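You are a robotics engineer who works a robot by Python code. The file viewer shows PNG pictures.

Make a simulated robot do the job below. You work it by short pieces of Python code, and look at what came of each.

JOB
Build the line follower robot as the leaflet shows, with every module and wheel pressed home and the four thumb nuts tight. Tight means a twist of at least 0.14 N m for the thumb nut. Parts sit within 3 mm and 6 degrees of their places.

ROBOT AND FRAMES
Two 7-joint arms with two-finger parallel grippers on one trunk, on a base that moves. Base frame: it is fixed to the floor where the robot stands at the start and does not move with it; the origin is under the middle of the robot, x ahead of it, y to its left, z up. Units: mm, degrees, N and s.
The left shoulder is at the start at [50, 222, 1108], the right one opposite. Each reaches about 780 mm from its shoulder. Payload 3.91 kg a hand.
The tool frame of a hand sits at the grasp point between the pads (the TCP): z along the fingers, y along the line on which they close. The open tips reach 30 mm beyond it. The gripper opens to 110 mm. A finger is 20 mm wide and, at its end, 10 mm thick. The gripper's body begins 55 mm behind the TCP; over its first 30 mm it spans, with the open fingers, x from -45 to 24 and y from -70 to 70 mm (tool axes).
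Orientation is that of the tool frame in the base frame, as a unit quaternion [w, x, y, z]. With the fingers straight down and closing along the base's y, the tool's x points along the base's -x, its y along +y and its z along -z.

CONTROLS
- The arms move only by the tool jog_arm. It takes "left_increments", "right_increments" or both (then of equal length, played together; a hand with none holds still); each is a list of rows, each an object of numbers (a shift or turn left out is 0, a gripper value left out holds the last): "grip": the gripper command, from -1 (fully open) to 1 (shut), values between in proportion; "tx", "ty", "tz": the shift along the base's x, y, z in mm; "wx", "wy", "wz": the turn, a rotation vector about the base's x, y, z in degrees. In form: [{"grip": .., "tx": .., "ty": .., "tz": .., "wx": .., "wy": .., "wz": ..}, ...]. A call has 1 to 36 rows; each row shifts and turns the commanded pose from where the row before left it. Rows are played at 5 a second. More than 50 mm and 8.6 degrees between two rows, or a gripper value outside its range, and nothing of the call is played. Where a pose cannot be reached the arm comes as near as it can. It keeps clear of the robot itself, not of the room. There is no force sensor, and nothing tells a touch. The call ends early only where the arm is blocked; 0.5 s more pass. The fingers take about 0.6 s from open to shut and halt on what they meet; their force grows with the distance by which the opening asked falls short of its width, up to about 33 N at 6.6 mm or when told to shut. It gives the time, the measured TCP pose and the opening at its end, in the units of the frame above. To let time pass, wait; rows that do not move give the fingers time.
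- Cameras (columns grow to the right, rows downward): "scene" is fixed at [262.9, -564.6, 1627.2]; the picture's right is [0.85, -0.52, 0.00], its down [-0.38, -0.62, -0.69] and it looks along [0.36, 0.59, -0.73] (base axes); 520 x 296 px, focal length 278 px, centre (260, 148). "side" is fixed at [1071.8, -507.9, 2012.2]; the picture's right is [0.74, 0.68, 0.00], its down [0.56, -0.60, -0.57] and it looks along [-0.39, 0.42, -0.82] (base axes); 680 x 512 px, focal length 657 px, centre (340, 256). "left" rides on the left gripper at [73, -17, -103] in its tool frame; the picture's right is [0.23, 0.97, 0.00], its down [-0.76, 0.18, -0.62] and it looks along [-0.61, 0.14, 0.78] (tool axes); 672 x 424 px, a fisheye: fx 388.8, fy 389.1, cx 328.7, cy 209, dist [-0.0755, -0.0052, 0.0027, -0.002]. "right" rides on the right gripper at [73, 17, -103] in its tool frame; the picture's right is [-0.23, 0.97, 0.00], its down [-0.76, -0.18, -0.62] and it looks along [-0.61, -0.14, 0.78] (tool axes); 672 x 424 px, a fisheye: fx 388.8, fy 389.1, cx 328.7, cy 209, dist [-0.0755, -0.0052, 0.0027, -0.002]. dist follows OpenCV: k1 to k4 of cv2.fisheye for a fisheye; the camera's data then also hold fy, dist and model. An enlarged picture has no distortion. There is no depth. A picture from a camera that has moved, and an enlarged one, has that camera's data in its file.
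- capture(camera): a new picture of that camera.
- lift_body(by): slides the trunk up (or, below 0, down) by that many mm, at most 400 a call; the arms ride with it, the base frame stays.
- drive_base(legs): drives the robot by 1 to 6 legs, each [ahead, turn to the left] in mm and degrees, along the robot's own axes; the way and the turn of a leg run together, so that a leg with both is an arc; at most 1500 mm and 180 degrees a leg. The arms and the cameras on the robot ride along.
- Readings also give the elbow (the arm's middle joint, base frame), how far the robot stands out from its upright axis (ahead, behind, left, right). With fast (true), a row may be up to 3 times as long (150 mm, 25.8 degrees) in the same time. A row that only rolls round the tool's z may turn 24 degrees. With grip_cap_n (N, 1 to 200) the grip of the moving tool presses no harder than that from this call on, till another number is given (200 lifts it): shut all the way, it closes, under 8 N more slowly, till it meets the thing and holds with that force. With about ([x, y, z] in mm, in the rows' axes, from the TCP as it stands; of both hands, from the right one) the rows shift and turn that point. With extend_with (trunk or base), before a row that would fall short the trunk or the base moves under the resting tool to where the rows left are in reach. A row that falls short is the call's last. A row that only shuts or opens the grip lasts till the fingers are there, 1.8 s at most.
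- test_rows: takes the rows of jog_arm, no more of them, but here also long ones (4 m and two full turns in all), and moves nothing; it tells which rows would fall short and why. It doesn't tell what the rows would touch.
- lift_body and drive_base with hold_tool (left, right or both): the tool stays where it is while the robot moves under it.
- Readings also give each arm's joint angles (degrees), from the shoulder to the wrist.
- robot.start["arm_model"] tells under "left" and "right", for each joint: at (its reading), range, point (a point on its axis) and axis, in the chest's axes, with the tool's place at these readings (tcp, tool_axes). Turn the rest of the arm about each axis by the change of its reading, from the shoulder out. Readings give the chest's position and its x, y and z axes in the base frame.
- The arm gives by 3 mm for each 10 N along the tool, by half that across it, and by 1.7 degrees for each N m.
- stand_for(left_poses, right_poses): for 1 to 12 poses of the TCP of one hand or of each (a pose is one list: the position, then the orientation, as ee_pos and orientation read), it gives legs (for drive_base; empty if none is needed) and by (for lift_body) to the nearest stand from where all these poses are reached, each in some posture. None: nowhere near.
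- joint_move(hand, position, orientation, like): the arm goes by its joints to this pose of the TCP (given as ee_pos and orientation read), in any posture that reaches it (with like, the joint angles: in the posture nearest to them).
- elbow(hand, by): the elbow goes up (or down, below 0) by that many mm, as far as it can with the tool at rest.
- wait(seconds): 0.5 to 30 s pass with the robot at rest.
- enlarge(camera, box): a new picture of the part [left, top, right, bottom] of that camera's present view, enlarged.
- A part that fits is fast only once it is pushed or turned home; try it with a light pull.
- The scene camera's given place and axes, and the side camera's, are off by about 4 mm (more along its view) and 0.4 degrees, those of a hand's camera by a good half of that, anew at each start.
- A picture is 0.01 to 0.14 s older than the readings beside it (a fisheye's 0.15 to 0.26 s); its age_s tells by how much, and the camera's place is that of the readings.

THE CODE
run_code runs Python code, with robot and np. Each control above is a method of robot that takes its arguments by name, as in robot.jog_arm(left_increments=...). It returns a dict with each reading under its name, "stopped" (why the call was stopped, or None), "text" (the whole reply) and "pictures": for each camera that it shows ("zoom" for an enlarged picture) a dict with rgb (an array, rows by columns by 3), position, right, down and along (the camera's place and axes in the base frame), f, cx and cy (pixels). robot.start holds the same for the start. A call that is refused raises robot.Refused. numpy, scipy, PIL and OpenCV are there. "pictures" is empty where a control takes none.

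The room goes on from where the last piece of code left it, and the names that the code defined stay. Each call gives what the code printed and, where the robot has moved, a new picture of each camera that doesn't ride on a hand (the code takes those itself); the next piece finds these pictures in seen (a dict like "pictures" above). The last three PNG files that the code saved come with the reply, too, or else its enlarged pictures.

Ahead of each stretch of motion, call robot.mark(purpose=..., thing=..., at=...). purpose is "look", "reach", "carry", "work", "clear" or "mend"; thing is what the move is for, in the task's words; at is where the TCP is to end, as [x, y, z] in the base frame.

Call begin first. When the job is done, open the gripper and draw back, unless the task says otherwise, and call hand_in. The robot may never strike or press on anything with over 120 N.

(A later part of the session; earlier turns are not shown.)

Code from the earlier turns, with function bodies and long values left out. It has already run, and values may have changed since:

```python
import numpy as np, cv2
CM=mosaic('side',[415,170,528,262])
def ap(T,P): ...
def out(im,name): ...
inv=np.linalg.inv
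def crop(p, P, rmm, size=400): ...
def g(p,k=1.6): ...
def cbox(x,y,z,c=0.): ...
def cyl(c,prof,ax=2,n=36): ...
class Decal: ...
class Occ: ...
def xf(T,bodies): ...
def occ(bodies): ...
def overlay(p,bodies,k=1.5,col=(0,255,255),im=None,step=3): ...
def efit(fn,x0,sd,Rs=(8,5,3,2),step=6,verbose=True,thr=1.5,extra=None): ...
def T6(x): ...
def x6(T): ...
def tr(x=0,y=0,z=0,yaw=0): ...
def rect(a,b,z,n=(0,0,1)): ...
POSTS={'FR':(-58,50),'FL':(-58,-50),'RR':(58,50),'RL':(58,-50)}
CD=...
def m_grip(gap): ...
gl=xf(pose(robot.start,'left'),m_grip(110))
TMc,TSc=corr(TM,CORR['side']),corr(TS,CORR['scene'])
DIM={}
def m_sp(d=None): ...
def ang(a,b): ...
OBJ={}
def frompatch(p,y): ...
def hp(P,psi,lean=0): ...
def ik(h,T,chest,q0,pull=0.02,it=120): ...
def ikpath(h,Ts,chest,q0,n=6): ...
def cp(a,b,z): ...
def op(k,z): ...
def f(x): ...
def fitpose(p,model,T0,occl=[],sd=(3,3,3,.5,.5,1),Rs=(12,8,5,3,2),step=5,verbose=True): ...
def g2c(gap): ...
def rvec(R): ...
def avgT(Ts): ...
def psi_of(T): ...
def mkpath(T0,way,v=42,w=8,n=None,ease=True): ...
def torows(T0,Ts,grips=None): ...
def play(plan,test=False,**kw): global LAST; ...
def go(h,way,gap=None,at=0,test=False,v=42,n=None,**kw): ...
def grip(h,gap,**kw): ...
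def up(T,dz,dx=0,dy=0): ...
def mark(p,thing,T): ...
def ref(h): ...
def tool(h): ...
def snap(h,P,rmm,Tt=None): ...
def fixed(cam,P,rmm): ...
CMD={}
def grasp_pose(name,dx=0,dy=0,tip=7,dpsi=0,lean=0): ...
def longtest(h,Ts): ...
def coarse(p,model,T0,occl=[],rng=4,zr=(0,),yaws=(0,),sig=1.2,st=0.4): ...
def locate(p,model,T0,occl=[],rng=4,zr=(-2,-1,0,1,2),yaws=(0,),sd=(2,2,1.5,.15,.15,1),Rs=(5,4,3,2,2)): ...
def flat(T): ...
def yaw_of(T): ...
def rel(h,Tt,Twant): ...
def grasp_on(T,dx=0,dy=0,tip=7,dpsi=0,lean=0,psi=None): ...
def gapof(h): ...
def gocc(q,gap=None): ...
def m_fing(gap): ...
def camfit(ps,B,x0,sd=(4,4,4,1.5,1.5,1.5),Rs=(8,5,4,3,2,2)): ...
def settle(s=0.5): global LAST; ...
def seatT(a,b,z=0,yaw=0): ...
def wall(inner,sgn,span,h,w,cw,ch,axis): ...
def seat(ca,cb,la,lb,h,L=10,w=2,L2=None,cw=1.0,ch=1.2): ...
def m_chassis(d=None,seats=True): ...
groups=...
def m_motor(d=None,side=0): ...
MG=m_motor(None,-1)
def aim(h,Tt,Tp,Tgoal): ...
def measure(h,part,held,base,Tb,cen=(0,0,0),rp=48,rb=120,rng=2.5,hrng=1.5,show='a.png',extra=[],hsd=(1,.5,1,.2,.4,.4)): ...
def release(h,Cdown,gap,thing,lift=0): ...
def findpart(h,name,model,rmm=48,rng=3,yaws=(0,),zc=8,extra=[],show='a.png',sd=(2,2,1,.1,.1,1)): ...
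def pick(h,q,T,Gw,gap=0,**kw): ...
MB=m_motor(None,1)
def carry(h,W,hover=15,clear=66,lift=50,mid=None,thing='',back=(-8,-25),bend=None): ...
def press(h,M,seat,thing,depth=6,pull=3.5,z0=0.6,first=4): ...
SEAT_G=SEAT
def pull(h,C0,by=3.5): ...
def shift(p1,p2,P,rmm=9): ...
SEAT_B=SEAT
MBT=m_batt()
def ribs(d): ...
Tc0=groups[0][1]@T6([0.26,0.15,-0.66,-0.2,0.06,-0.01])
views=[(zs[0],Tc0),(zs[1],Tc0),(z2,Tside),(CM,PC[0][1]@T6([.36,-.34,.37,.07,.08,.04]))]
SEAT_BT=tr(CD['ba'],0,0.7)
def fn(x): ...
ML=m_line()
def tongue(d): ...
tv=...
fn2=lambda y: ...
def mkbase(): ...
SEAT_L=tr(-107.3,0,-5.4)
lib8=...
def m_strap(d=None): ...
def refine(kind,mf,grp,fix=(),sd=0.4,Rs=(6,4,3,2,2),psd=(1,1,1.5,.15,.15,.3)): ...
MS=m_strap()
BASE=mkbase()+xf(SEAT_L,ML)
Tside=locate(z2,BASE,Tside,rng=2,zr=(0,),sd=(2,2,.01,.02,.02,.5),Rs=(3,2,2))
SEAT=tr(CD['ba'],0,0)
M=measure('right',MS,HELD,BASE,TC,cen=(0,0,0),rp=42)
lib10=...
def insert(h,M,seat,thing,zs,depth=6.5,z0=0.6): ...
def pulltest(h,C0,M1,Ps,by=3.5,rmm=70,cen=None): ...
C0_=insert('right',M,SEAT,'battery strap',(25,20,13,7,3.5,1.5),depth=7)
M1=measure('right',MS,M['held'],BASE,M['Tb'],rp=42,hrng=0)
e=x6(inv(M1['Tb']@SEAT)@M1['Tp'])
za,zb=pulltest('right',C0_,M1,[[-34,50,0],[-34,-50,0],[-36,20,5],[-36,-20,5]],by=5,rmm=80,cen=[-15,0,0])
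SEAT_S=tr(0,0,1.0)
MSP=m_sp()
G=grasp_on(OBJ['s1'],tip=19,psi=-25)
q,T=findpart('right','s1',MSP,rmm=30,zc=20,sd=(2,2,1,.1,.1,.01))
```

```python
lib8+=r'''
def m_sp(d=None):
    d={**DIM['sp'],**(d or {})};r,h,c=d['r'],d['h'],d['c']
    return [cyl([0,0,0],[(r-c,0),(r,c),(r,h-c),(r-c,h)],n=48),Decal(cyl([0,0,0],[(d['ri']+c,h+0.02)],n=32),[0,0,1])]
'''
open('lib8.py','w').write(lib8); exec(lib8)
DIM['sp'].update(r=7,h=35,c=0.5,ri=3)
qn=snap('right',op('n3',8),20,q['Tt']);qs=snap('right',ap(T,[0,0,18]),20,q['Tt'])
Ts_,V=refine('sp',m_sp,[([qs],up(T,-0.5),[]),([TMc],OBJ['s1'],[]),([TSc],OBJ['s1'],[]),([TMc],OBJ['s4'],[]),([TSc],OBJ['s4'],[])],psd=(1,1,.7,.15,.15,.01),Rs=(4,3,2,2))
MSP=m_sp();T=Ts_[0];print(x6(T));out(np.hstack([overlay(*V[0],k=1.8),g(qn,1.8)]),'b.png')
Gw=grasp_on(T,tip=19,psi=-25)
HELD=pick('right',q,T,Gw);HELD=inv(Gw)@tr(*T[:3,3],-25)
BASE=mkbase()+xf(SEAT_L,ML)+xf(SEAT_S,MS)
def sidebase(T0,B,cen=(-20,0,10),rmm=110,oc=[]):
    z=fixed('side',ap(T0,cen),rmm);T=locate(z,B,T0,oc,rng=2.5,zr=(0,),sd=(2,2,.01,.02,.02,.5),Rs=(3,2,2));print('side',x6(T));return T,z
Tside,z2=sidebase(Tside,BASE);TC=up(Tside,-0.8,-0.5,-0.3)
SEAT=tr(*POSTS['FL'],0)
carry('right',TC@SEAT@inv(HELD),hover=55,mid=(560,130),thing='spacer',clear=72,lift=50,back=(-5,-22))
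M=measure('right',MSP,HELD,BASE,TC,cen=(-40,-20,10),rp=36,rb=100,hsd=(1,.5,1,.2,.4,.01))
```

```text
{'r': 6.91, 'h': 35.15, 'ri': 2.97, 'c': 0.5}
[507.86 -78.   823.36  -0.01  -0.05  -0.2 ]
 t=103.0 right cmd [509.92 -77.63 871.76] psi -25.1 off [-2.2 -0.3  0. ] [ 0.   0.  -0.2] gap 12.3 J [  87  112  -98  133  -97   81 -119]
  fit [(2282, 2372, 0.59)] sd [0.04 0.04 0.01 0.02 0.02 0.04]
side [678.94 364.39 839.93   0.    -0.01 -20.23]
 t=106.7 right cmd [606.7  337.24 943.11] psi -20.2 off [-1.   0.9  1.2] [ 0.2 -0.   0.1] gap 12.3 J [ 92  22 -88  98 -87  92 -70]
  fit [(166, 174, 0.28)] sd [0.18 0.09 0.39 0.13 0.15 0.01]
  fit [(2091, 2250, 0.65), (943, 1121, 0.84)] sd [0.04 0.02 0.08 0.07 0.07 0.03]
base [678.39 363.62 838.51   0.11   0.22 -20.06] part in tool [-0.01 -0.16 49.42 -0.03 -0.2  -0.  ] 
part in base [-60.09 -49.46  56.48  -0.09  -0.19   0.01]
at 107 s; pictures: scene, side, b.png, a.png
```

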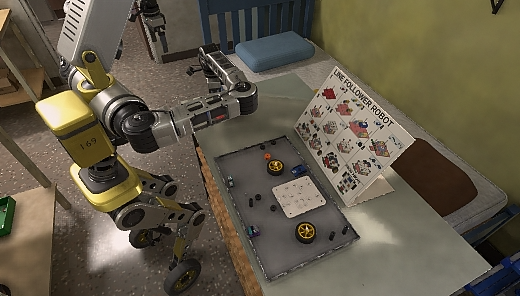

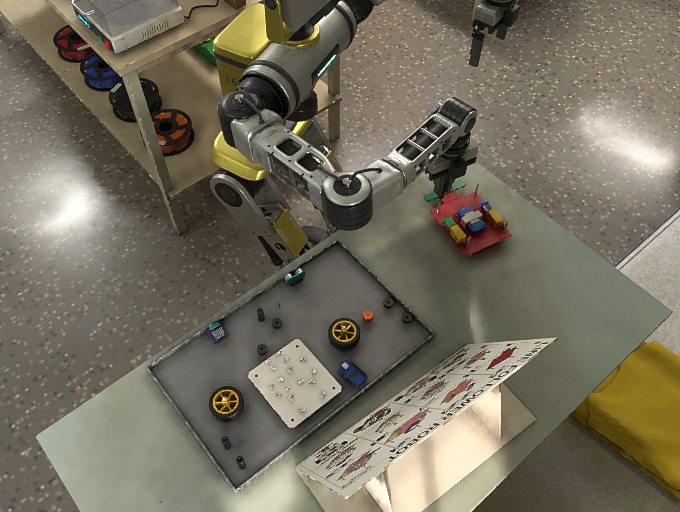

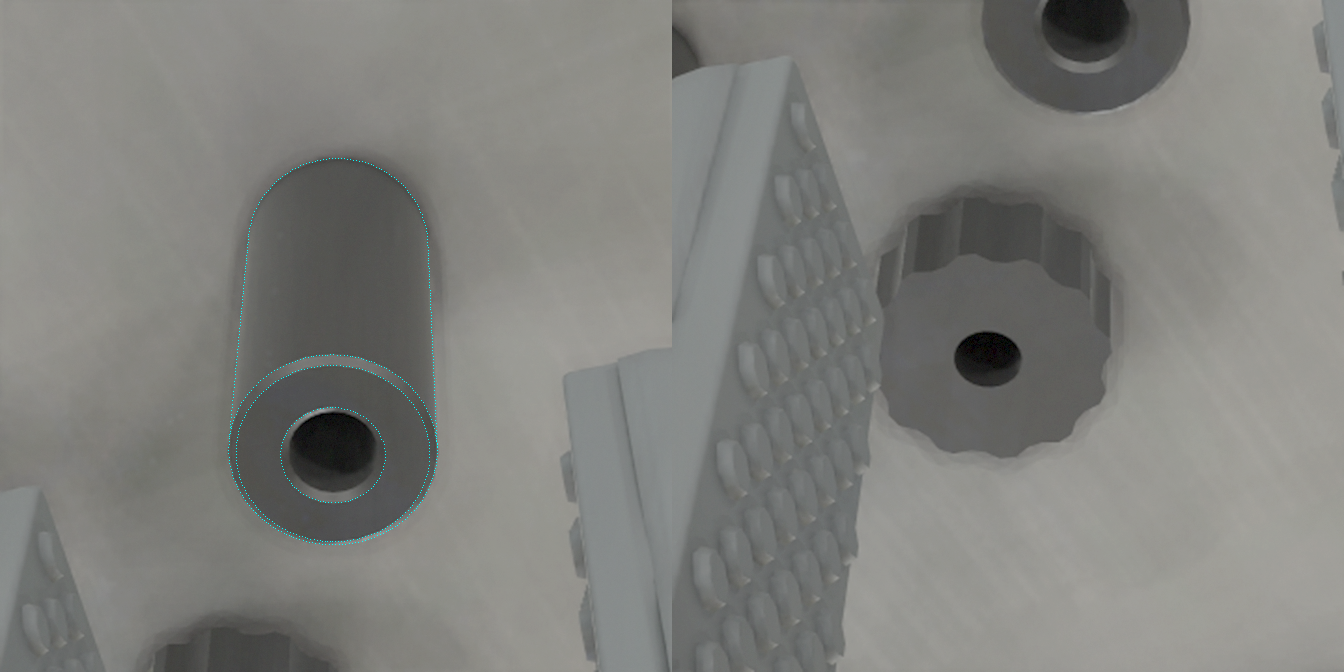

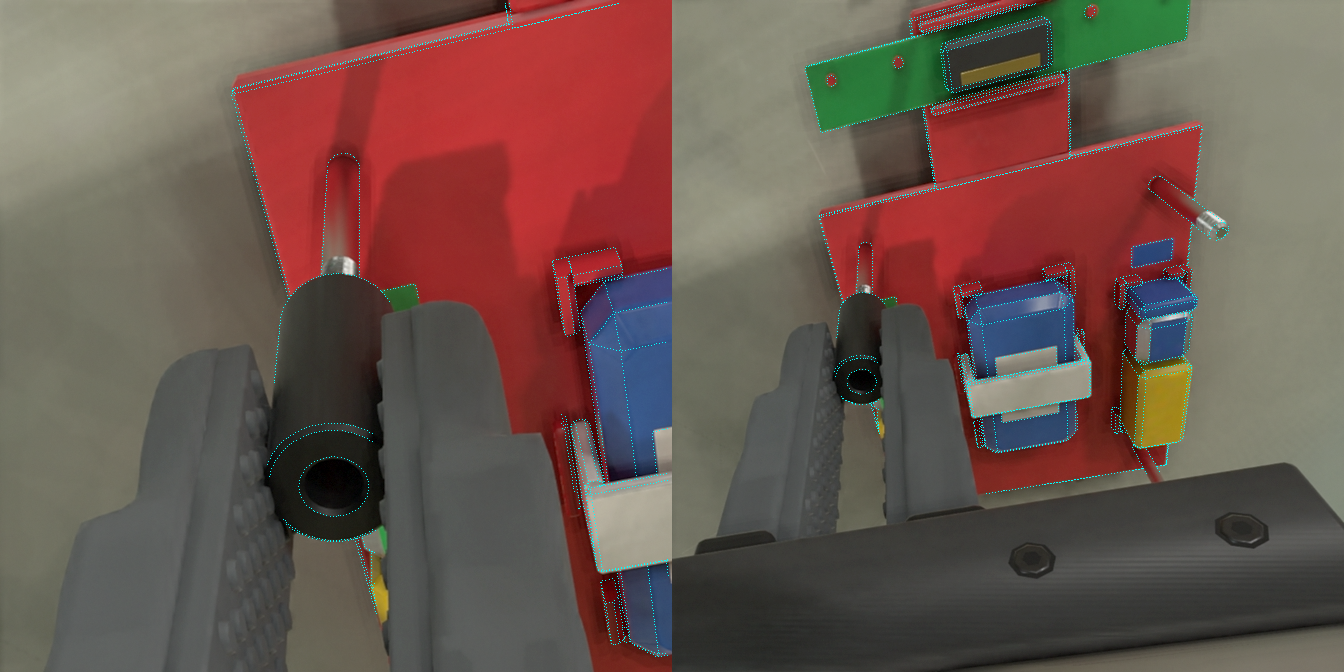

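```python
DIM['ch']=CD;CD.update(th=3.0,pa=72.5,pb=63,ta=120.3,tb=22)
ocM=gocc(M['q'])+occ(xf(M['Tp'],MSP))
parts=lambda:xf(SEAT_G@tr(0,0,0.6),MG)+xf(SEAT_B@tr(0,0,0.6),MB)+xf(SEAT_BT,MBT)+xf(SEAT_L,ML)+xf(SEAT_S,MS)
PO=occ(parts())
grp=[([M['q'],M['qw']],M['Tb'],ocM+xf(M['Tb'],PO)),([z2],Tside,xf(Tside,PO)),(groups[0][0],Tc0,groups[0][2]),([CM],views[3][1],[]),([tv[3][0]],tv[3][1],gl),([tv[4][0]],tv[4][1],[]),([tv[0][0]],tv[0][1],tv[0][2])]
Ts_,V=refine('ch',m_chassis,grp,fix=('qz','sw','rh','rh2','r1','r2','sl'),sd=0.3,Rs=(4,3,2,2),psd=(1,1,1,.2,.2,.2))
MC=m_chassis();BASE=MC+parts()
print([x6(inv(g_[1])@T_) for g_,T_ in zip(grp,Ts_)][:3]);M['Tb']=Ts_[0];print('part in base',x6(inv(M['Tb'])@M['Tp']))
lib10+=r'''
def cross(M,part,base,P,rmm=45,cams=('side','left'),rb=110):
    ims=[];rel_=inv(M['Tb'])@M['Tp'];relt=inv(M['Tb'])@M['Tt']
    for c in cams:
        T0=Tside if c in('side','scene') else M['Tb'];f_=(lambda P_,r:fixed(c,P_,r)) if c in('side','scene') else (lambda P_,r:snap(c,P_,r))
        zw=f_(ap(T0,[-15,0,10]),rb);z=f_(ap(T0,P),max(rmm,58 if c=='side' else 0));oc=xf(T0@relt,m_grip(gapof(M['q']['h'])))+(gocc(zw) if 'h' in zw else [])
        T=locate(zw,base,T0,oc,rng=3,zr=(0,) if 'h' not in zw else (-2,0,2),sd=(2,2,.01 if 'h' not in zw else 2,.05,.05,.5),Rs=(3,2,2))
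        oc=xf(T@relt,m_grip(gapof(M['q']['h'])))+(gocc(zw) if 'h' in zw else [])
        ims.append(overlay(crop(z,ap(T,P),rmm,600),xf(T,base)+xf(T@rel_,part)+oc,k=1.8))
    return ims
'''
open('lib10.py','w').write(lib10); exec(lib10)
out(np.hstack(cross(M,MSP,BASE,[-58,-50,55],35)),'a.png')
```

```text
{'pa': 72.84, 'pb': 63.31, 'th': 1.61, 'ta': 120.35, 'tb': 22.41, 'ph': 47.97, 'pr': 2.47, 'ma': 8.3, 'mla': 32.47, 'mlb': 9.91, 'mh': 5.72, 'ba': 0.32, 'bla': 34.5, 'blb': 18.91, 'bh': 6.64, 'r1': -118.25, 'r2': -96.6, 'rh': 3.6, 'sb': 24.32, 'qa': -33.7, 'pc': 1.33, 'pt': 1.4, 'qb': 50.21, 'qz': 0.2, 'w': 2.5, 'cw': 1.01, 'ch': 1.28, 'mb': 50.08, 'L': 9.89, 'L2': 7.65, 'sl': 9, 'sw': 1.25, 'rh2': 4.4}
[array([ 0.03,  0.03, -0.2 ,  0.11,  0.02, -0.01]), array([ 0.25, -0.41,  0.57,  0.12,  0.09,  0.06]), array([ 0.07,  0.07, -0.12,  0.13, -0.07,  0.01])]
part in base [-60.13 -49.38  56.76  -0.2   -0.22   0.02]
  fit [(2069, 2183, 0.58)] sd [0.05 0.04 0.01 0.04 0.04 0.04]
  fit [(1423, 1504, 0.56)] sd [0.27 0.16 0.36 0.05 0.05 0.06]
at 107 s; pictures: a.png
```

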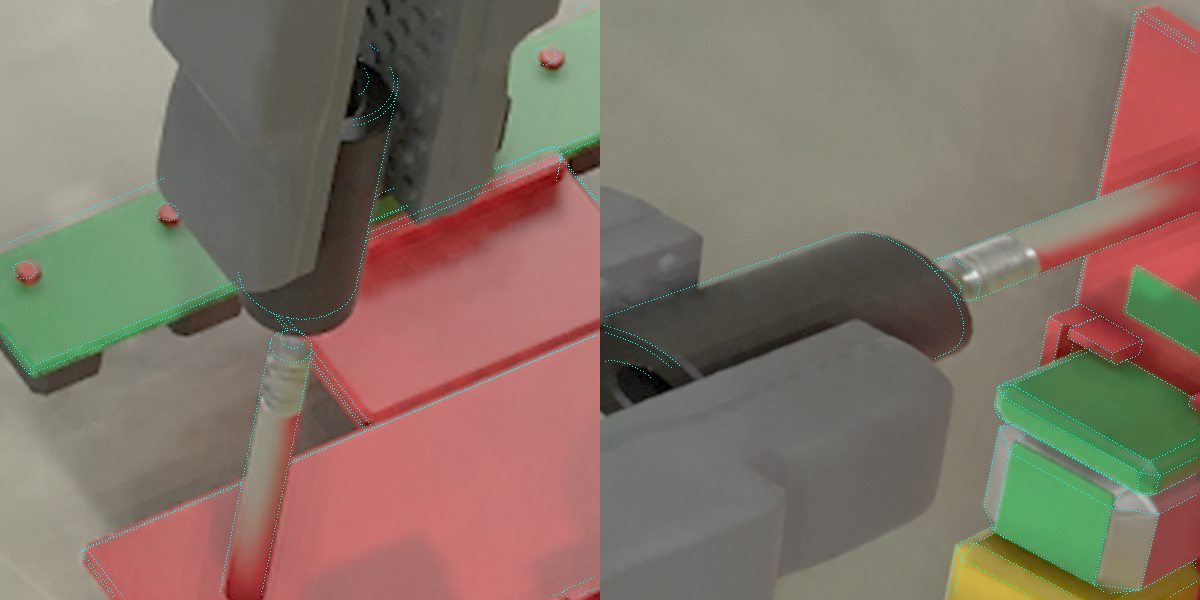

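```python
lib8+=r'''
def m_chassis(d=None,seats=True):
    d={**CD,**(d or {})};o=d['o']
    B=[cbox((o-d['pa'],o+d['pa']),(-d['pb'],d['pb']),(-d['th'],0),d['c']),cbox((-d['ta'],o-d['pa']+d['c']),(-d['tb'],d['tb']),(-d['th'],-0.01),d['c'])]
    for a,b in POSTS.values(): B.append(cyl([np.sign(a)*d['xa']+d['xo'],np.sign(b)*d['xb'],0],[(d['pr'],0),(d['pr'],d['ph']-d['pc']),(d['pt'],d['ph'])],n=24))
    for s in (1,-1): B.append(rect((d['qa']-4,d['qa']+4),(s*d['qb']-7,s*d['qb']+7),d['qz']))
    if seats:
        k=dict(w=d['w'],cw=d['cw'],ch=d['ch'])
        for s in (1,-1): B+=seat(d['ma'],s*d['mb'],d['mla'],d['mlb'],d['mh'],L=d['L'],L2=d['L2'],**k)+[cbox((-d['sl'],d['sl']),(s*d['sb']-d['sw'],s*d['sb']+d['sw']),(0.01,d['rh']),0.6)]
        B+=seat(d['ba'],0,d['bla'],d['blb'],d['bh'],L=d['L'],**k)
        B+=[cbox((r-d['sw'],r+d['sw']),(-20,20),(0.01,d['rh2']),0.6) for r in (d['r1'],d['r2'])]
    return B
'''
open('lib8.py','w').write(lib8); exec(lib8)
CD.update(o=0,c=0.75,xa=58,xo=0,xb=50,th=3,pa=72.5,pb=63,ta=120.5,tb=22,ma=8,ba=0,qa=-34,mb=50,qb=50,mla=32.4,bla=34.4,mlb=9.9,blb=18.9,qz=0.1,r1=-118.5,r2=-96.9,rh=3,rh2=4,mh=5.5,bh=6.3,ph=47.6)
sh=tr(0.3,0,0.3)
grp=[(g_[0],T_@sh,g_[2]) for g_,T_ in zip(grp,Ts_)]
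Ts_,V=refine('ch',m_chassis,grp,fix=('th','ma','ba','mb','mla','bla','mlb','blb','sw','w'),sd=0.3,Rs=(4,3,2,2,2),psd=(1,1,1,.2,.2,.2))
print([x6(inv(g_[1])@T_) for g_,T_ in zip(grp,Ts_)][:3])
out(np.hstack([overlay(*V[0]),overlay(*V[4])]),'a.png')
```

```text
{'pa': 72.36, 'pb': 62.9, 'th': 3, 'ta': 120.67, 'tb': 22.05, 'ph': 47.37, 'pr': 2.47, 'ma': 8, 'mla': 32.4, 'mlb': 9.9, 'mh': 5.32, 'ba': 0, 'bla': 34.4, 'blb': 18.9, 'bh': 6.22, 'r1': -118.26, 'r2': -96.85, 'rh': 4.08, 'sb': 24.22, 'qa': -34.0, 'pc': 1.39, 'pt': 1.39, 'qb': 50.02, 'qz': 0.29, 'w': 2.5, 'cw': 1.0, 'ch': 1.27, 'mb': 50, 'L': 9.88, 'L2': 7.63, 'sl': 9.0, 'sw': 1.25, 'rh2': 3.12, 'o': -0.5, 'c': 0.25, 'xa': 57.98, 'xo': -0.06, 'xb': 50.01}
[array([-0.15, -0.06,  0.58, -0.14,  0.21,  0.1 ]), array([-0.05,  0.1 ,  0.02,  0.01, -0.07, -0.06]), array([-0.14, -0.08,  0.5 , -0.15, -0.01, -0.02])]
at 107 s; pictures: a.png
```

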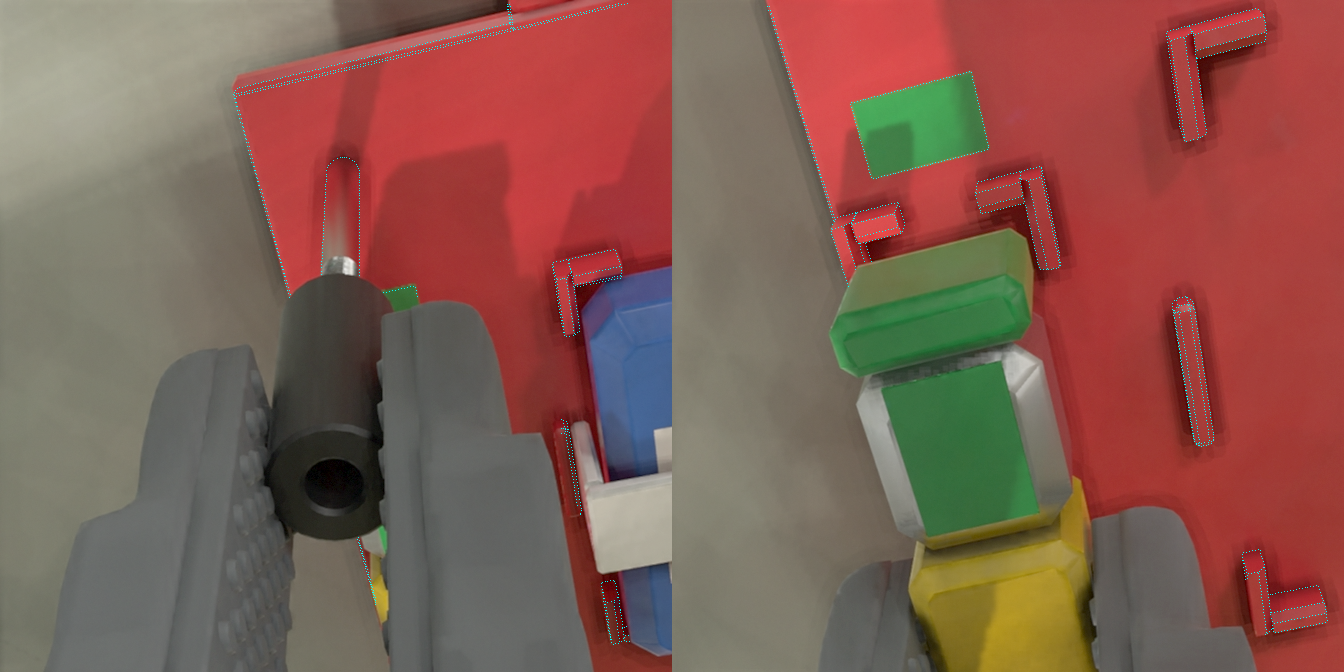

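```python
CD.update(o=-1,pa=73,c=0.8,pb=63,ta=121.3,rh=3.5,rh2=3.5)
grp=[(g_[0],T_,g_[2]) for g_,T_ in zip(grp,Ts_)]
Ts_,V=refine('ch',m_chassis,grp,fix=('ma','ba','mb','mla','bla','mlb','blb','sw','w','xa','xb','xo'),sd=0.3,Rs=(3,3,2,2,2),psd=(1,1,1,.2,.2,.2))
print([x6(inv(g_[1])@T_) for g_,T_ in zip(grp,Ts_)][:3])
MC=m_chassis();M['Tb']=Ts_[0];Tside=flat(Ts_[1])
# seats of the parts already in place, refitted
PL_={'gm':[tr(8,-50,0),MG],'bm':[tr(8,50,0),MB],'batt':[tr(0,0,0),MBT],'line':[tr(-107.5,0,-6),ML],'strap':[tr(0,0,0.3),MS]}
def placed(skip=()): return sum([xf(T_,m) for k,(T_,m) in PL_.items() if k not in skip],[])
zl2=snap('left',ap(M['Tb'],[-15,0,10]),110);ocl=xf(M['Tt'],m_grip(12.3))+gocc(zl2)
Tl=locate(zl2,MC,M['Tb'],ocl+occ(xf(M['Tb'],placed())),rng=3,sd=(2,2,2,.1,.1,.5),Rs=(3,2,2))
vw=[(M['qw'],M['Tb'],ocM),(z2,Ts_[1],[]),(zl2,Tl,xf(Tl@inv(M['Tb'])@M['Tt'],m_grip(12.3))+gocc(zl2))]
for k in PL_:
    T0,m=PL_[k];oth=occ(MC+placed([k]))
    x=efit(lambda x:[(p,xf(Tb_,xf(T0@tr(*x),m)+oth)+oc) for p,Tb_,oc in vw],np.zeros(4),(.7,.7,.7,.5),Rs=(4,3,2),verbose=False);PL_[k][0]=T0@tr(*x);print(k,x6(PL_[k][0])[[0,1,2,5]])
BASE=MC+placed()
out(overlay(*V[0]),'b.png')
```

```text
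{'pa': 73.03, 'pb': 62.99, 'th': 4.03, 'ta': 121.86, 'tb': 22.05, 'ph': 46.96, 'pr': 2.45, 'ma': 8, 'mla': 32.4, 'mlb': 9.9, 'mh': 4.92, 'ba': 0, 'bla': 34.4, 'blb': 18.9, 'bh': 5.9, 'r1': -117.85, 'r2': -96.96, 'rh': 3.84, 'sb': 24.2, 'qa': -34.03, 'pc': 1.47, 'pt': 1.42, 'qb': 50.0, 'qz': 0.13, 'w': 2.5, 'cw': 0.98, 'ch': 1.27, 'mb': 50, 'L': 9.91, 'L2': 7.66, 'sl': 9.03, 'sw': 1.25, 'rh2': 3.38, 'o': -1.07, 'c': 0.91, 'xa': 57.98, 'xo': -0.06, 'xb': 50.01}
[array([-0.45, -0.05,  0.68, -0.08, -0.19, -0.16]), array([-0.2 ,  0.41, -0.27,  0.02, -0.31, -0.08]), array([ 0.01,  0.  ,  0.33,  0.12, -0.12,  0.02])]
  fit [(690, 749, 0.55)] sd [0.4  0.24 0.54 0.09 0.09 0.09]
gm [  7.97 -49.97   0.09  -0.12]
bm [ 7.92 49.95  0.02  0.  ]
batt [-0.08  0.22 -0.14  0.07]
line [-107.15    0.1    -5.85   -0.1 ]
strap [-0.13 -0.09  0.51  0.08]
at 107 s; pictures: b.png
```

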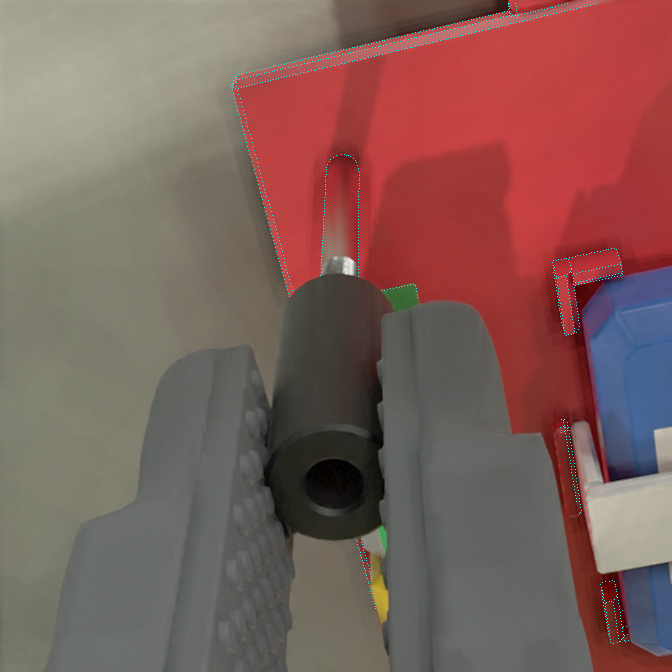

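```python
lib10+=r'''
def views3(M,base,P,rmm=40,cams=('side','left'),cen=(-15,0,10),rb=110):
    """each other camera's close picture, with the base's pose as that camera sees it"""
    o=[];relt=inv(M['Tb'])@M['Tt'];gp=gapof(M['q']['h'])
    for c in cams:
        fx=c in('side','scene');T0=Tside if fx else M['Tb'];f_=(lambda P_,r:fixed(c,P_,r)) if fx else (lambda P_,r:snap(c,P_,r))
        zw=f_(ap(T0,cen),rb);z=f_(ap(T0,P),max(rmm,58 if c=='side' else 0));own=[] if fx else gocc(zw);oc=xf(T0@relt,m_grip(gp))+own+occ(xf(T0@inv(M['Tb'])@M['Tp'],M.get('part',[])))
        T=coarse(zw,base,T0,oc,3,(0,) if fx else (-2,0,2));x=efit(lambda x:[(p,xf(T@T6(x),base)+oc) for p in (zw,z)],np.zeros(6),(2,2,.3 if fx else 2,.08,.08,.5),Rs=(3,2,2),verbose=False);T=T@T6(x)
        o.append((z,T,xf(T@relt,m_grip(gp))+own))
    return o
def joint(M,mf,base,vw,kind=None,keys=(),sd=(1,1,1.5,.3,.3,.3),Rs=(7,5,3,2,2),P=None,rmm=30,show='a.png'):
    R_=inv(M['Tb'])@M['Tp'];allv=[(M['q'],M['Tb'],gocc(M['q']))]+vw;ob=occ(base)
    def fn(x):
        B=xf(R_@T6(x[:6]),mf(dict(zip(keys,x[6:]))))+ob;return [(p,xf(T,B)+oc) for p,T,oc in allv]
    x=efit(fn,np.r_[np.zeros(6),[DIM[kind][k] for k in keys]],np.r_[sd,np.ones(len(keys))*0.3],Rs=Rs,step=3)
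    if keys: DIM[kind].update({k:float(v) for k,v in zip(keys,x[6:])});print(DIM[kind])
    R_=R_@T6(x[:6]);M['Tp']=M['Tb']@R_;M['held']=inv(M['Tt'])@M['Tp'];print('change',x[:6],'part in base',x6(R_),'in tool',x6(M['held'])[:3])
    if show: out(np.hstack([overlay(crop(p,ap(T,R_[:3,3] if P is None else P),rmm,500),xf(T,base+xf(R_,mf({})))+oc,k=1.8) for p,T,oc in allv]),show)
'''
open('lib10.py','w').write(lib10); exec(lib10)
DIM['sp'].update(r=7,h=35.3)
M['Tp']=locate(M['q'],m_sp(),M['Tp'],gocc(M['q']),rng=1.5,zr=(-2,-1,0),sd=(1,.5,2,.2,.4,.01));print(x6(inv(M['Tb'])@M['Tp']))
M['part']=m_sp();vw=views3(M,BASE,[-58,-50,60])
joint(M,m_sp,BASE,vw,'sp',('r','h'),sd=(1,1,1.5,.3,.3,.01),P=[-58,-50,62]);MSP=m_sp()
```

```text
fit [(162, 170, 0.32)] sd [0.2  0.1  0.43 0.13 0.15 0.01]
[-59.23 -49.65  53.91   0.08  -0.17   0.07]
  fit [(278, 287, 0.38), (98, 100, 0.54), (131, 136, 0.46)] sd [0.06 0.05 0.12 0.11 0.13 0.01 0.02 0.14]
{'r': 6.938524982840158, 'h': 35.120591230067774, 'ri': 2.970721048475979, 'c': 0.49853079996944716}
change [-0.22  0.08  0.45  0.07  0.04 -0.  ] part in base [-59.45 -49.57  54.36   0.15  -0.13   0.07] in tool [-0.36 -0.19 50.05]
at 107 s; pictures: a.png
```

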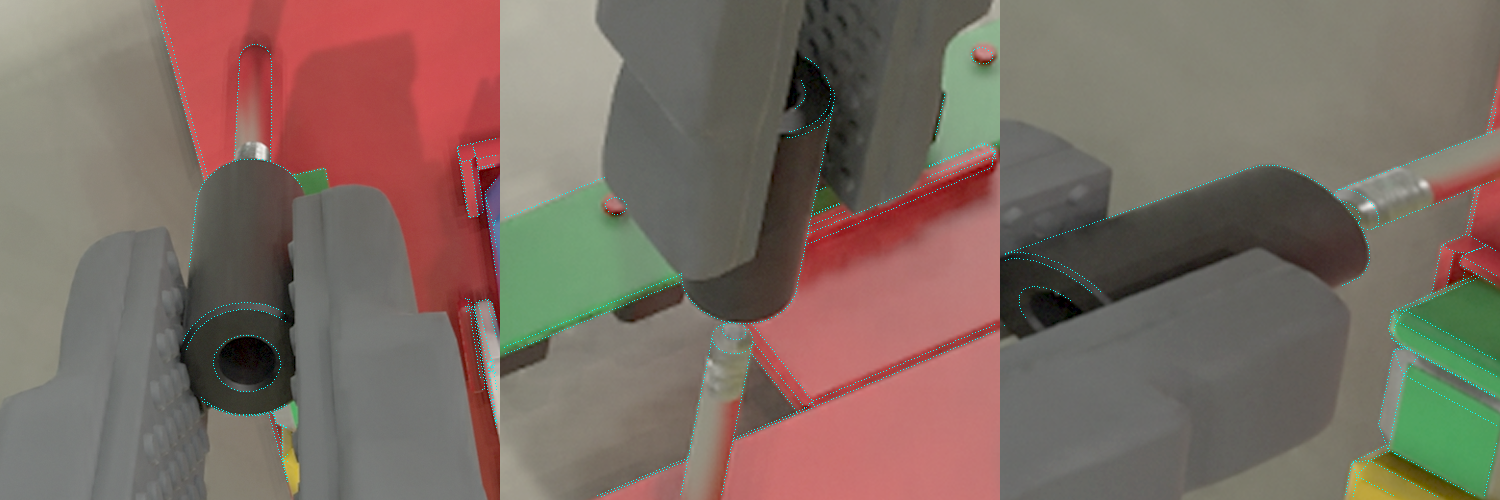

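```python
lib10+=r'''
def slide(h,M,post,thing='spacer'):
    Tg=M['Tb']@tr(*POSTS[post],0);Tg[:3,:3]=M['Tp'][:3,:3];C0=aim(h,M['Tt'],M['Tp'],Tg);mark('carry',thing,C0)
    play({h:([up(C0,z) for z in (51,48,45,41,33,22,12,5,1.5,-1)],None)});return C0
'''
open('lib10.py','w').write(lib10); exec(lib10)
C0_=slide('right',M,'FL');settle()
M1=measure('right',MSP,M['held'],BASE,M['Tb'],cen=(-30,-20,10),rp=36,rb=90,hrng=0.5,hsd=(1,.5,1,.2,.4,.01))
```

```text
t=109.4 right cmd [607.67 336.39 887.75] psi -20.2 off [-1.1 -0.1  1.2] [0.1 0.1 0.2] gap 12.3 J [ 87  22 -92  98 -93  87 -70]
  fit [(157, 177, 0.25)] sd [0.2  0.08 0.44 0.11 0.15 0.01]
  fit [(2030, 2203, 0.47), (684, 913, 0.62)] sd [0.03 0.02 0.08 0.05 0.07 0.02]
base [678.45 362.65 838.86   0.07   0.05 -19.57] part in tool [-0.18 -0.28 49.93 -0.06 -0.04 -0.  ] 
part in base [-58.56 -49.8    0.06   0.02  -0.04  -0.45]
at 110 s; pictures: scene, side, a.png
```

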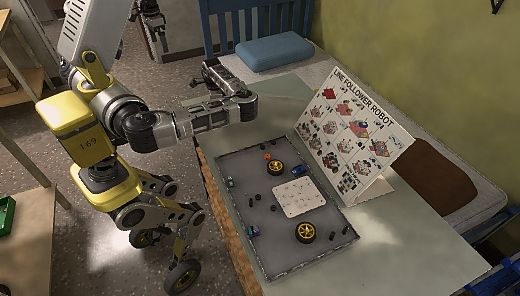

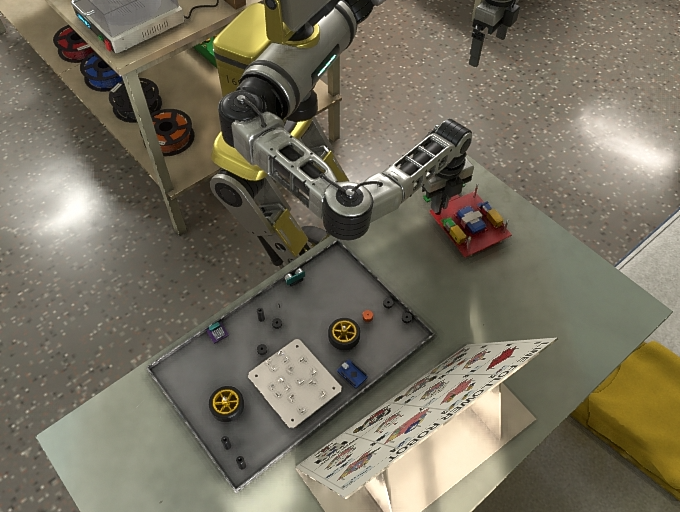

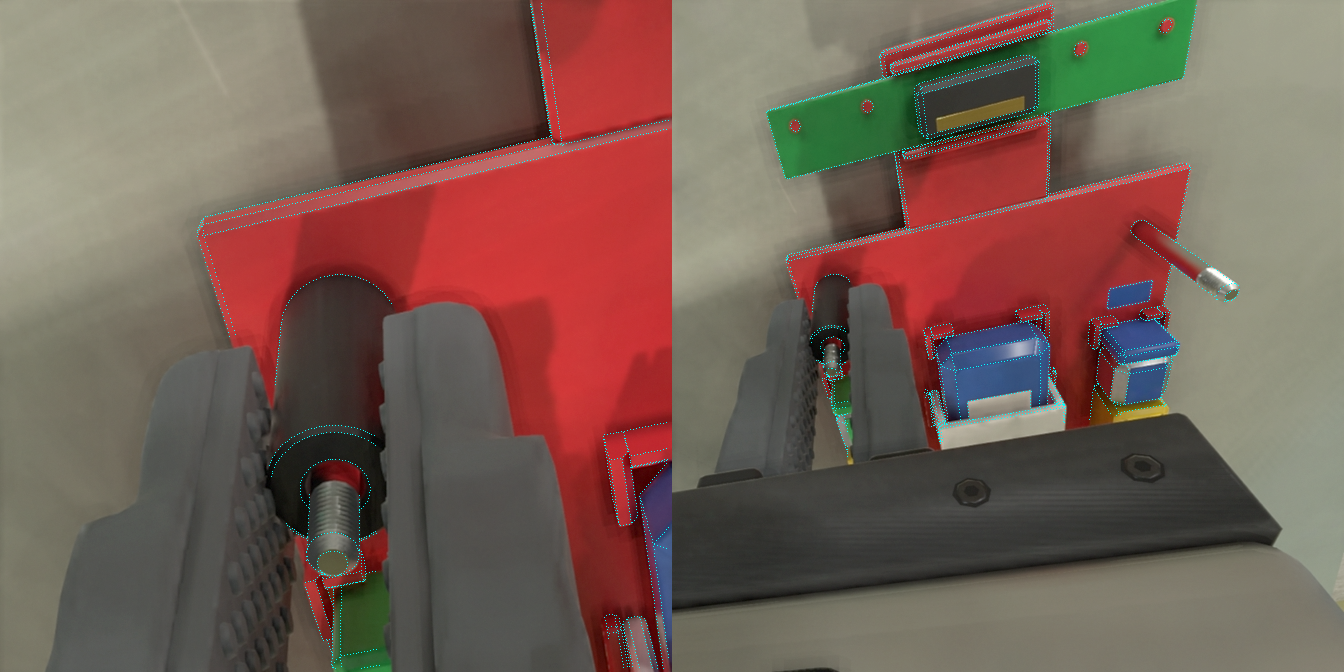

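```python
lib10+=r'''
def fetch_spacer(name,post,psi,psi2,lean,mid1,mid2):
    global Tside,BASE,M,TC
    h='right';G=grasp_on(OBJ[name],tip=19,psi=psi,lean=lean);mark('reach','spacer',G)
    Md=hp([mid1[0],mid1[1],965],(psi+psi_of(CMD[h]))/2,lean/2)
    go(h,[up(CMD[h],48),Md,up(G,32)],v=[35,48,42])
    q,T=findpart(h,name,MSP,rmm=30,zc=20,sd=(2,2,1,.1,.1,.01),show='b.png')
    assert np.linalg.norm(T[:3,3]-OBJ[name][:3,3])<4.5 and abs(T[2,3]-823.3)<2.2
    BASE=MC+placed();Tside,_=sidebase(Tside,BASE);TC=up(Tside,-0.8,-0.3,-0.6)
    Gw=grasp_on(T,tip=19,psi=psi,lean=lean);pick(h,q,T,Gw);held=inv(Gw)@tr(*T[:3,3],psi);assert 11<gapof(h)<14.5
    W=tr(*cp(*POSTS[post],0),psi2)@inv(held)
    carry(h,W,hover=55,mid=mid2,thing='spacer',clear=72,lift=55,back=(-5,-22))
    a_,b_=POSTS[post];M=measure(h,MSP,held,BASE,TC,cen=(a_*0.6-10,b_*0.4,10),rp=36,rb=105,hsd=(1,.5,1,.2,.4,.01),show=None)
    M['part']=MSP;vw=views3(M,BASE,[a_,b_,60],cams=CAMS[post]);joint(M,lambda d:MSP,BASE,vw,sd=(1,1,1.5,.3,.3,.01),P=[a_,b_,62])
'''
open('lib10.py','w').write(lib10); exec(lib10)
CAMS={'FL':('side','left'),'FR':('side','left'),'RL':('side','left'),'RR':('side','left')}
PL_['spFL']=[tr(-58.4,-49.9,0),MSP]
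release('right',CMD['right'],30,'spacer')
fetch_spacer('s2','FR',-25,-20,0,(570,110),(575,150))
```

```text
t=110.5 right cmd [607.67 336.39 887.75] psi -20.2 off [-1.2 -0.1  1.2] [0.  0.  0.3] gap 29.9 J [ 87  22 -92  98 -93  87 -70]
 t=114.5 right cmd [ 503.18 -121.72  904.2 ] psi -25.0 off [-1.5 -0.5  1.1] [0.1 0.1 0.2] gap 29.9 J [  90  119  -93  129  -92   88 -131]
  fit [(301, 328, 0.22)] sd [0.1  0.09 0.29 0.07 0.07 0.01]
s2 [ 502.13 -122.34  823.35    0.01    0.01    0.13] was [ 503.18 -121.72  823.2     0.      0.      0.13]
  fit [(2369, 2450, 0.44)] sd [0.04 0.04 0.01 0.02 0.02 0.04]
side [679.44 363.77 840.55   0.    -0.02 -19.61]
 t=116.7 right cmd [ 503.44 -122.29  870.78] psi -25.1 off [-1.8  0.3  1.6] [ 0.2  0.3 -0.2] gap 12.4 J [  88  118  -98  128  -96   82 -130]
 t=121.2 right cmd [641.29 429.73 943.74] psi -20.0 off [-0.8 -1.7  2.5] [-0.1  0.2 -0.1] gap 12.4 J [ 92   3 -88  70 -88  93 -79]
  fit [(163, 167, 0.3)] sd [0.19 0.08 0.39 0.12 0.15 0.01]
  fit [(1627, 1732, 0.48), (770, 806, 0.31)] sd [0.03 0.04 0.09 0.07 0.07 0.03]
base [678.69 363.12 839.45   0.05   0.11 -19.66] part in tool [-0.66 -0.29 49.55 -0.01 -0.07 -0.  ] 
part in base [-57.97  49.3   56.89  -0.11   0.09  -0.54]
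  fit [(277, 288, 0.24), (91, 96, 0.44), (129, 156, 0.97)] sd [0.06 0.05 0.08 0.1  0.09 0.01]
change [-0.12  0.04  0.27 -0.01 -0.05  0.  ] part in base [-58.09  49.34  57.16  -0.12   0.04  -0.54] in tool [-0.54 -0.26 49.28]
at 122 s; pictures: scene, side, b.png, a.png
```

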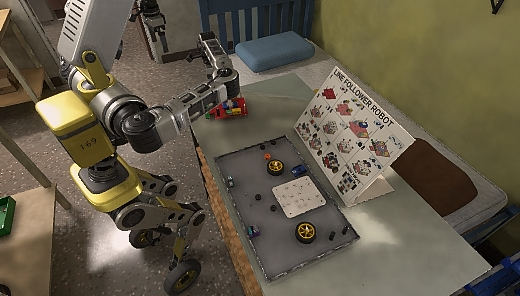

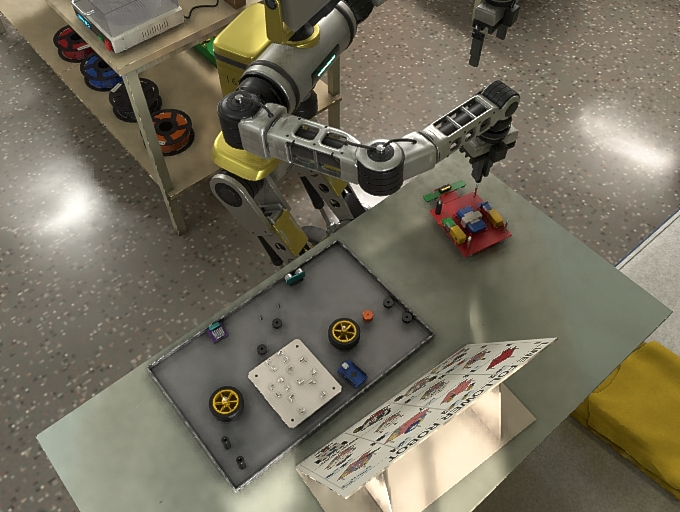

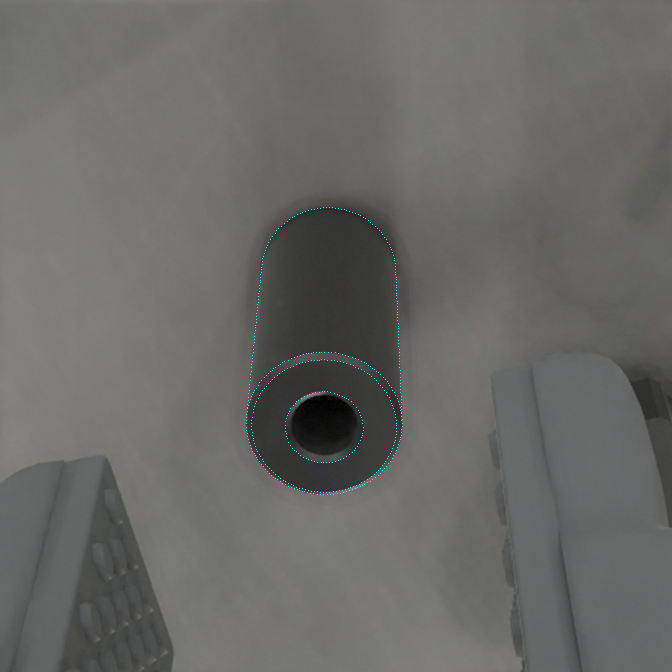

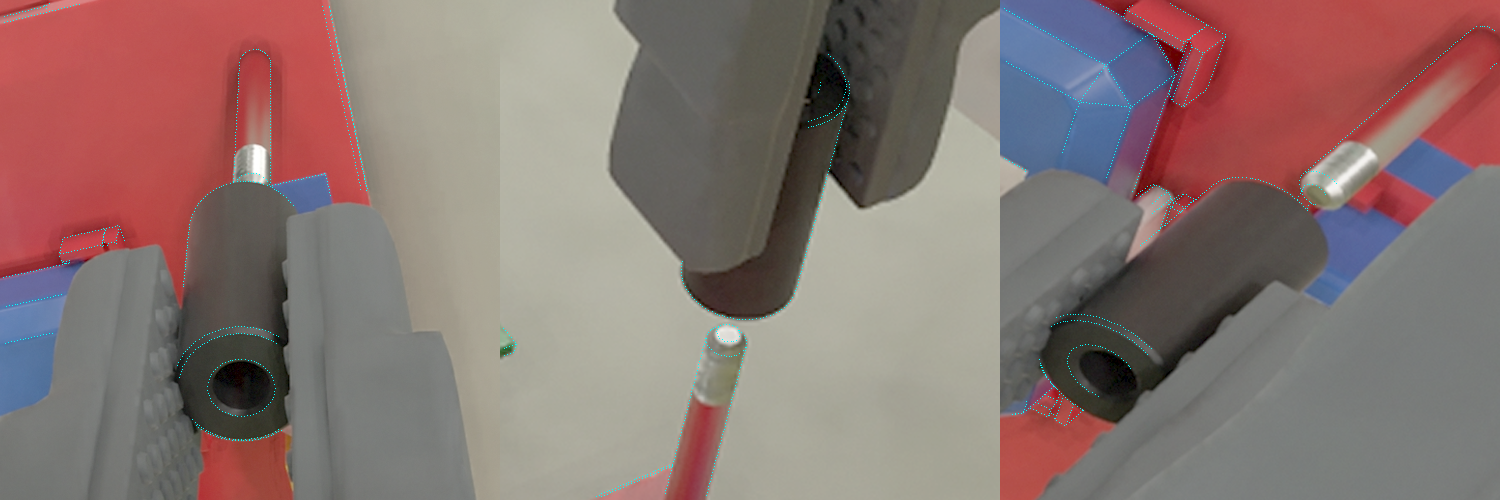

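```python
lib10+=r'''
def seat_spacer(post):
    global M1
    C0=slide('right',M,post);settle();a_,b_=POSTS[post]
    M1=measure('right',MSP,M['held'],BASE,M['Tb'],cen=(a_*0.6,b_*0.4,10),rp=36,rb=95,hrng=0.5,hsd=(1,.5,1,.2,.4,.01),show=None)
    P=(inv(M1['Tb'])@M1['Tp'])[:3,3];assert np.hypot(P[0]-a_,P[1]-b_)<1.3 and abs(P[2])<1.5
    PL_['sp'+post]=[tr(a_,b_,0),MSP];release('right',CMD['right'],28,'spacer')
'''
open('lib10.py','w').write(lib10); exec(lib10)
seat_spacer('FR')
fetch_spacer('s3','RL',-50,-20,0,(640,40),(665,-20))
```

```text
t=123.9 right cmd [641.5  430.39 885.58] psi -20.0 off [-1.   1.1  3.6] [ 0.   0.2 -0.1] gap 12.4 J [ 87   2 -92  69 -92  87 -79]
  fit [(154, 174, 0.23)] sd [0.21 0.09 0.47 0.12 0.16 0.01]
  fit [(1584, 1714, 0.56), (588, 635, 0.34)] sd [0.03 0.05 0.1  0.06 0.07 0.03]
base [678.45 363.95 840.15  -0.45   0.13 -19.65] part in tool [-0.54 -0.23 49.26 -0.01 -0.15 -0.  ] 
part in base [-57.63  50.29  -0.48   0.56   0.05  -0.5 ]
 t=125.0 right cmd [641.5  430.39 885.58] psi -20.0 off [-0.6 -0.8  1.4] [ 0.2  0.2 -0.1] gap 27.4 J [ 87   3 -92  70 -92  87 -79]
 t=130.8 right cmd [ 650.72 -349.23  904.93] psi -50.0 off [-1.8  2.2  0.2] [ 0.   0.  -0.2] gap 27.4 J [  83   86  -86   47  -89   88 -155]
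  fit [(310, 330, 0.27)] sd [0.06 0.12 0.29 0.08 0.07 0.01]
s3 [ 648.56 -349.99  823.33   -0.      0.01   -0.01] was [ 650.72 -349.23  823.93    0.      0.     -0.01]
  fit [(2376, 2472, 0.43)] sd [0.04 0.04 0.01 0.02 0.02 0.04]
side [679.25 364.42 840.55   0.    -0.04 -19.73]
 t=133.1 right cmd [ 650.65 -352.34  872.43] psi -49.7 off [-0.4  0.2  0.8] [-0.1  0.   0. ] gap 12.8 J [  78   85  -88   44  -84   83 -158]
 t=137.9 right cmd [716.67 297.18 943.78] psi -20.0 off [-0.6 -2.2  1.3] [ 0.2 -0.  -0.3] gap 12.8 J [ 92  24 -88  77 -89  93 -93]
  fit [(177, 190, 0.41)] sd [0.18 0.08 0.38 0.12 0.15 0.01]
  fit [(1137, 1215, 0.53), (460, 510, 0.15)] sd [0.05 0.03 0.14 0.07 0.07 0.04]
base [677.95 362.45 839.8    0.05  -0.03 -19.72] part in tool [ 1.    0.02 49.93 -0.23 -0.21  0.  ] 
part in base [ 57.39 -50.59  55.08   0.43  -0.07  -0.61]
  fit [(297, 313, 0.27), (78, 84, 0.86), (200, 208, 0.39)] sd [0.06 0.04 0.08 0.09 0.08 0.01]
change [ 0.31 -0.01 -0.68  0.2   0.09 -0.  ] part in base [ 57.71 -50.61  54.4    0.63   0.01  -0.61] in tool [ 0.68  0.01 50.61]
at 138 s; pictures: scene, side, b.png, a.png
```

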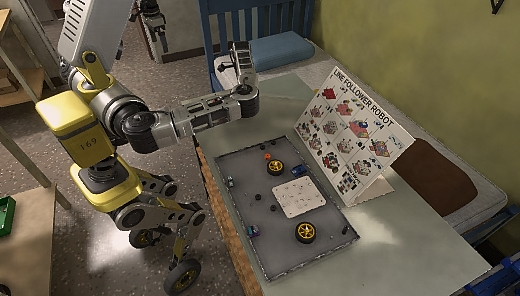

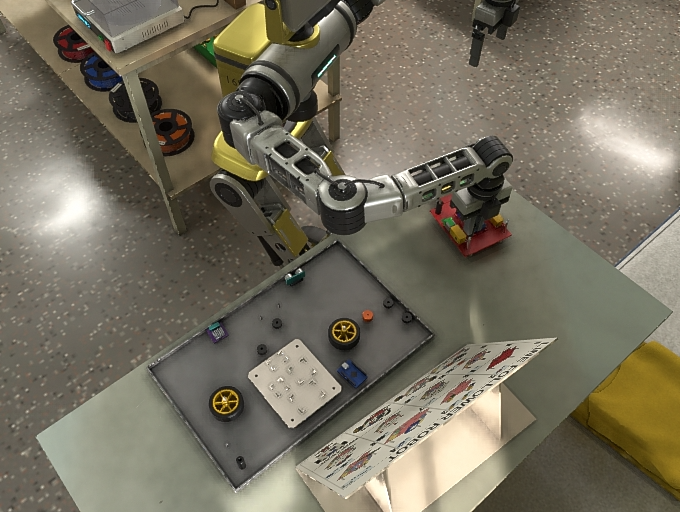

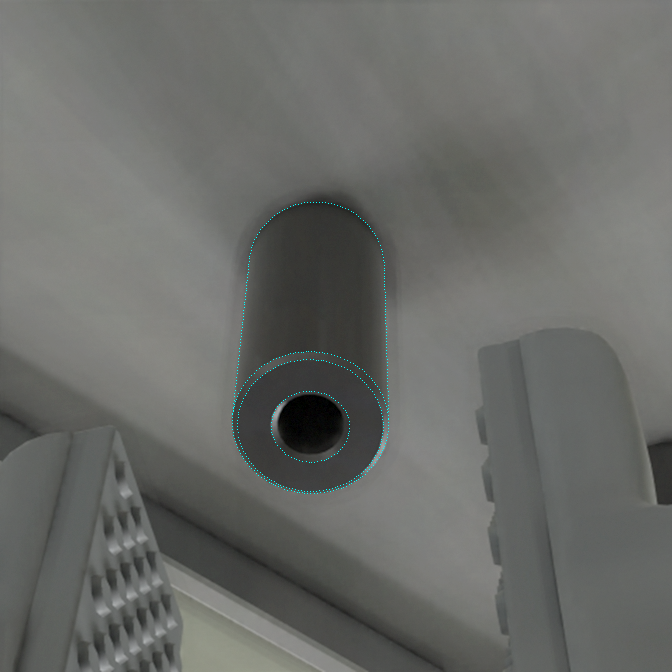

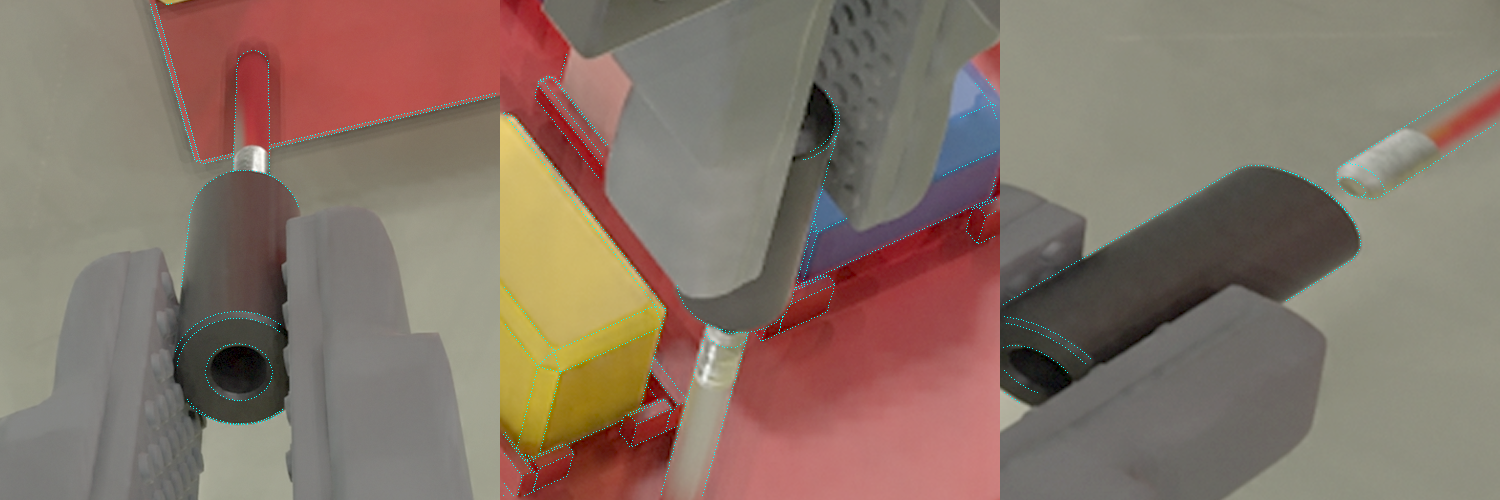

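```python
seat_spacer('RL')
G=grasp_on(OBJ['s4'],tip=19,psi=-46,lean=14);W=tr(*cp(58,50,0),-10)@inv(inv(G)@tr(*OBJ['s4'][:3,3],-46))
longtest('right',[up(CMD['right'],48),hp([680,-20,965],-33,7),up(G,32),G,up(G,55),hp([690,20,975],-30,14),up(W,72),W])
```

```text
t=140.7 right cmd [717.19 297.69 888.38] psi -20.0 off [-2.   0.1  1.6] [ 0.2 -0.  -0.3] gap 12.8 J [ 87  24 -90  76 -92  87 -93]
  fit [(174, 186, 0.31)] sd [0.19 0.08 0.42 0.11 0.15 0.01]
  fit [(1366, 1450, 0.45), (801, 865, 0.21)] sd [0.03 0.02 0.07 0.04 0.05 0.03]
base [677.02 364.66 839.13   0.06   0.03 -19.74] part in tool [ 1.09  0.03 49.74 -0.32 -0.16 -0.  ] 
part in base [ 57.37 -49.52   0.85   0.52  -0.08  -0.59]
 t=141.8 right cmd [717.19 297.69 888.38] psi -20.0 off [-0.3  0.9  0.5] [ 0.2 -0.2 -0. ] gap 27.4 J [ 87  24 -91  76 -92  87 -93]
every row is in reach
at 142 s; pictures: scene, side, 379_zoom.png, 380_zoom.png
```

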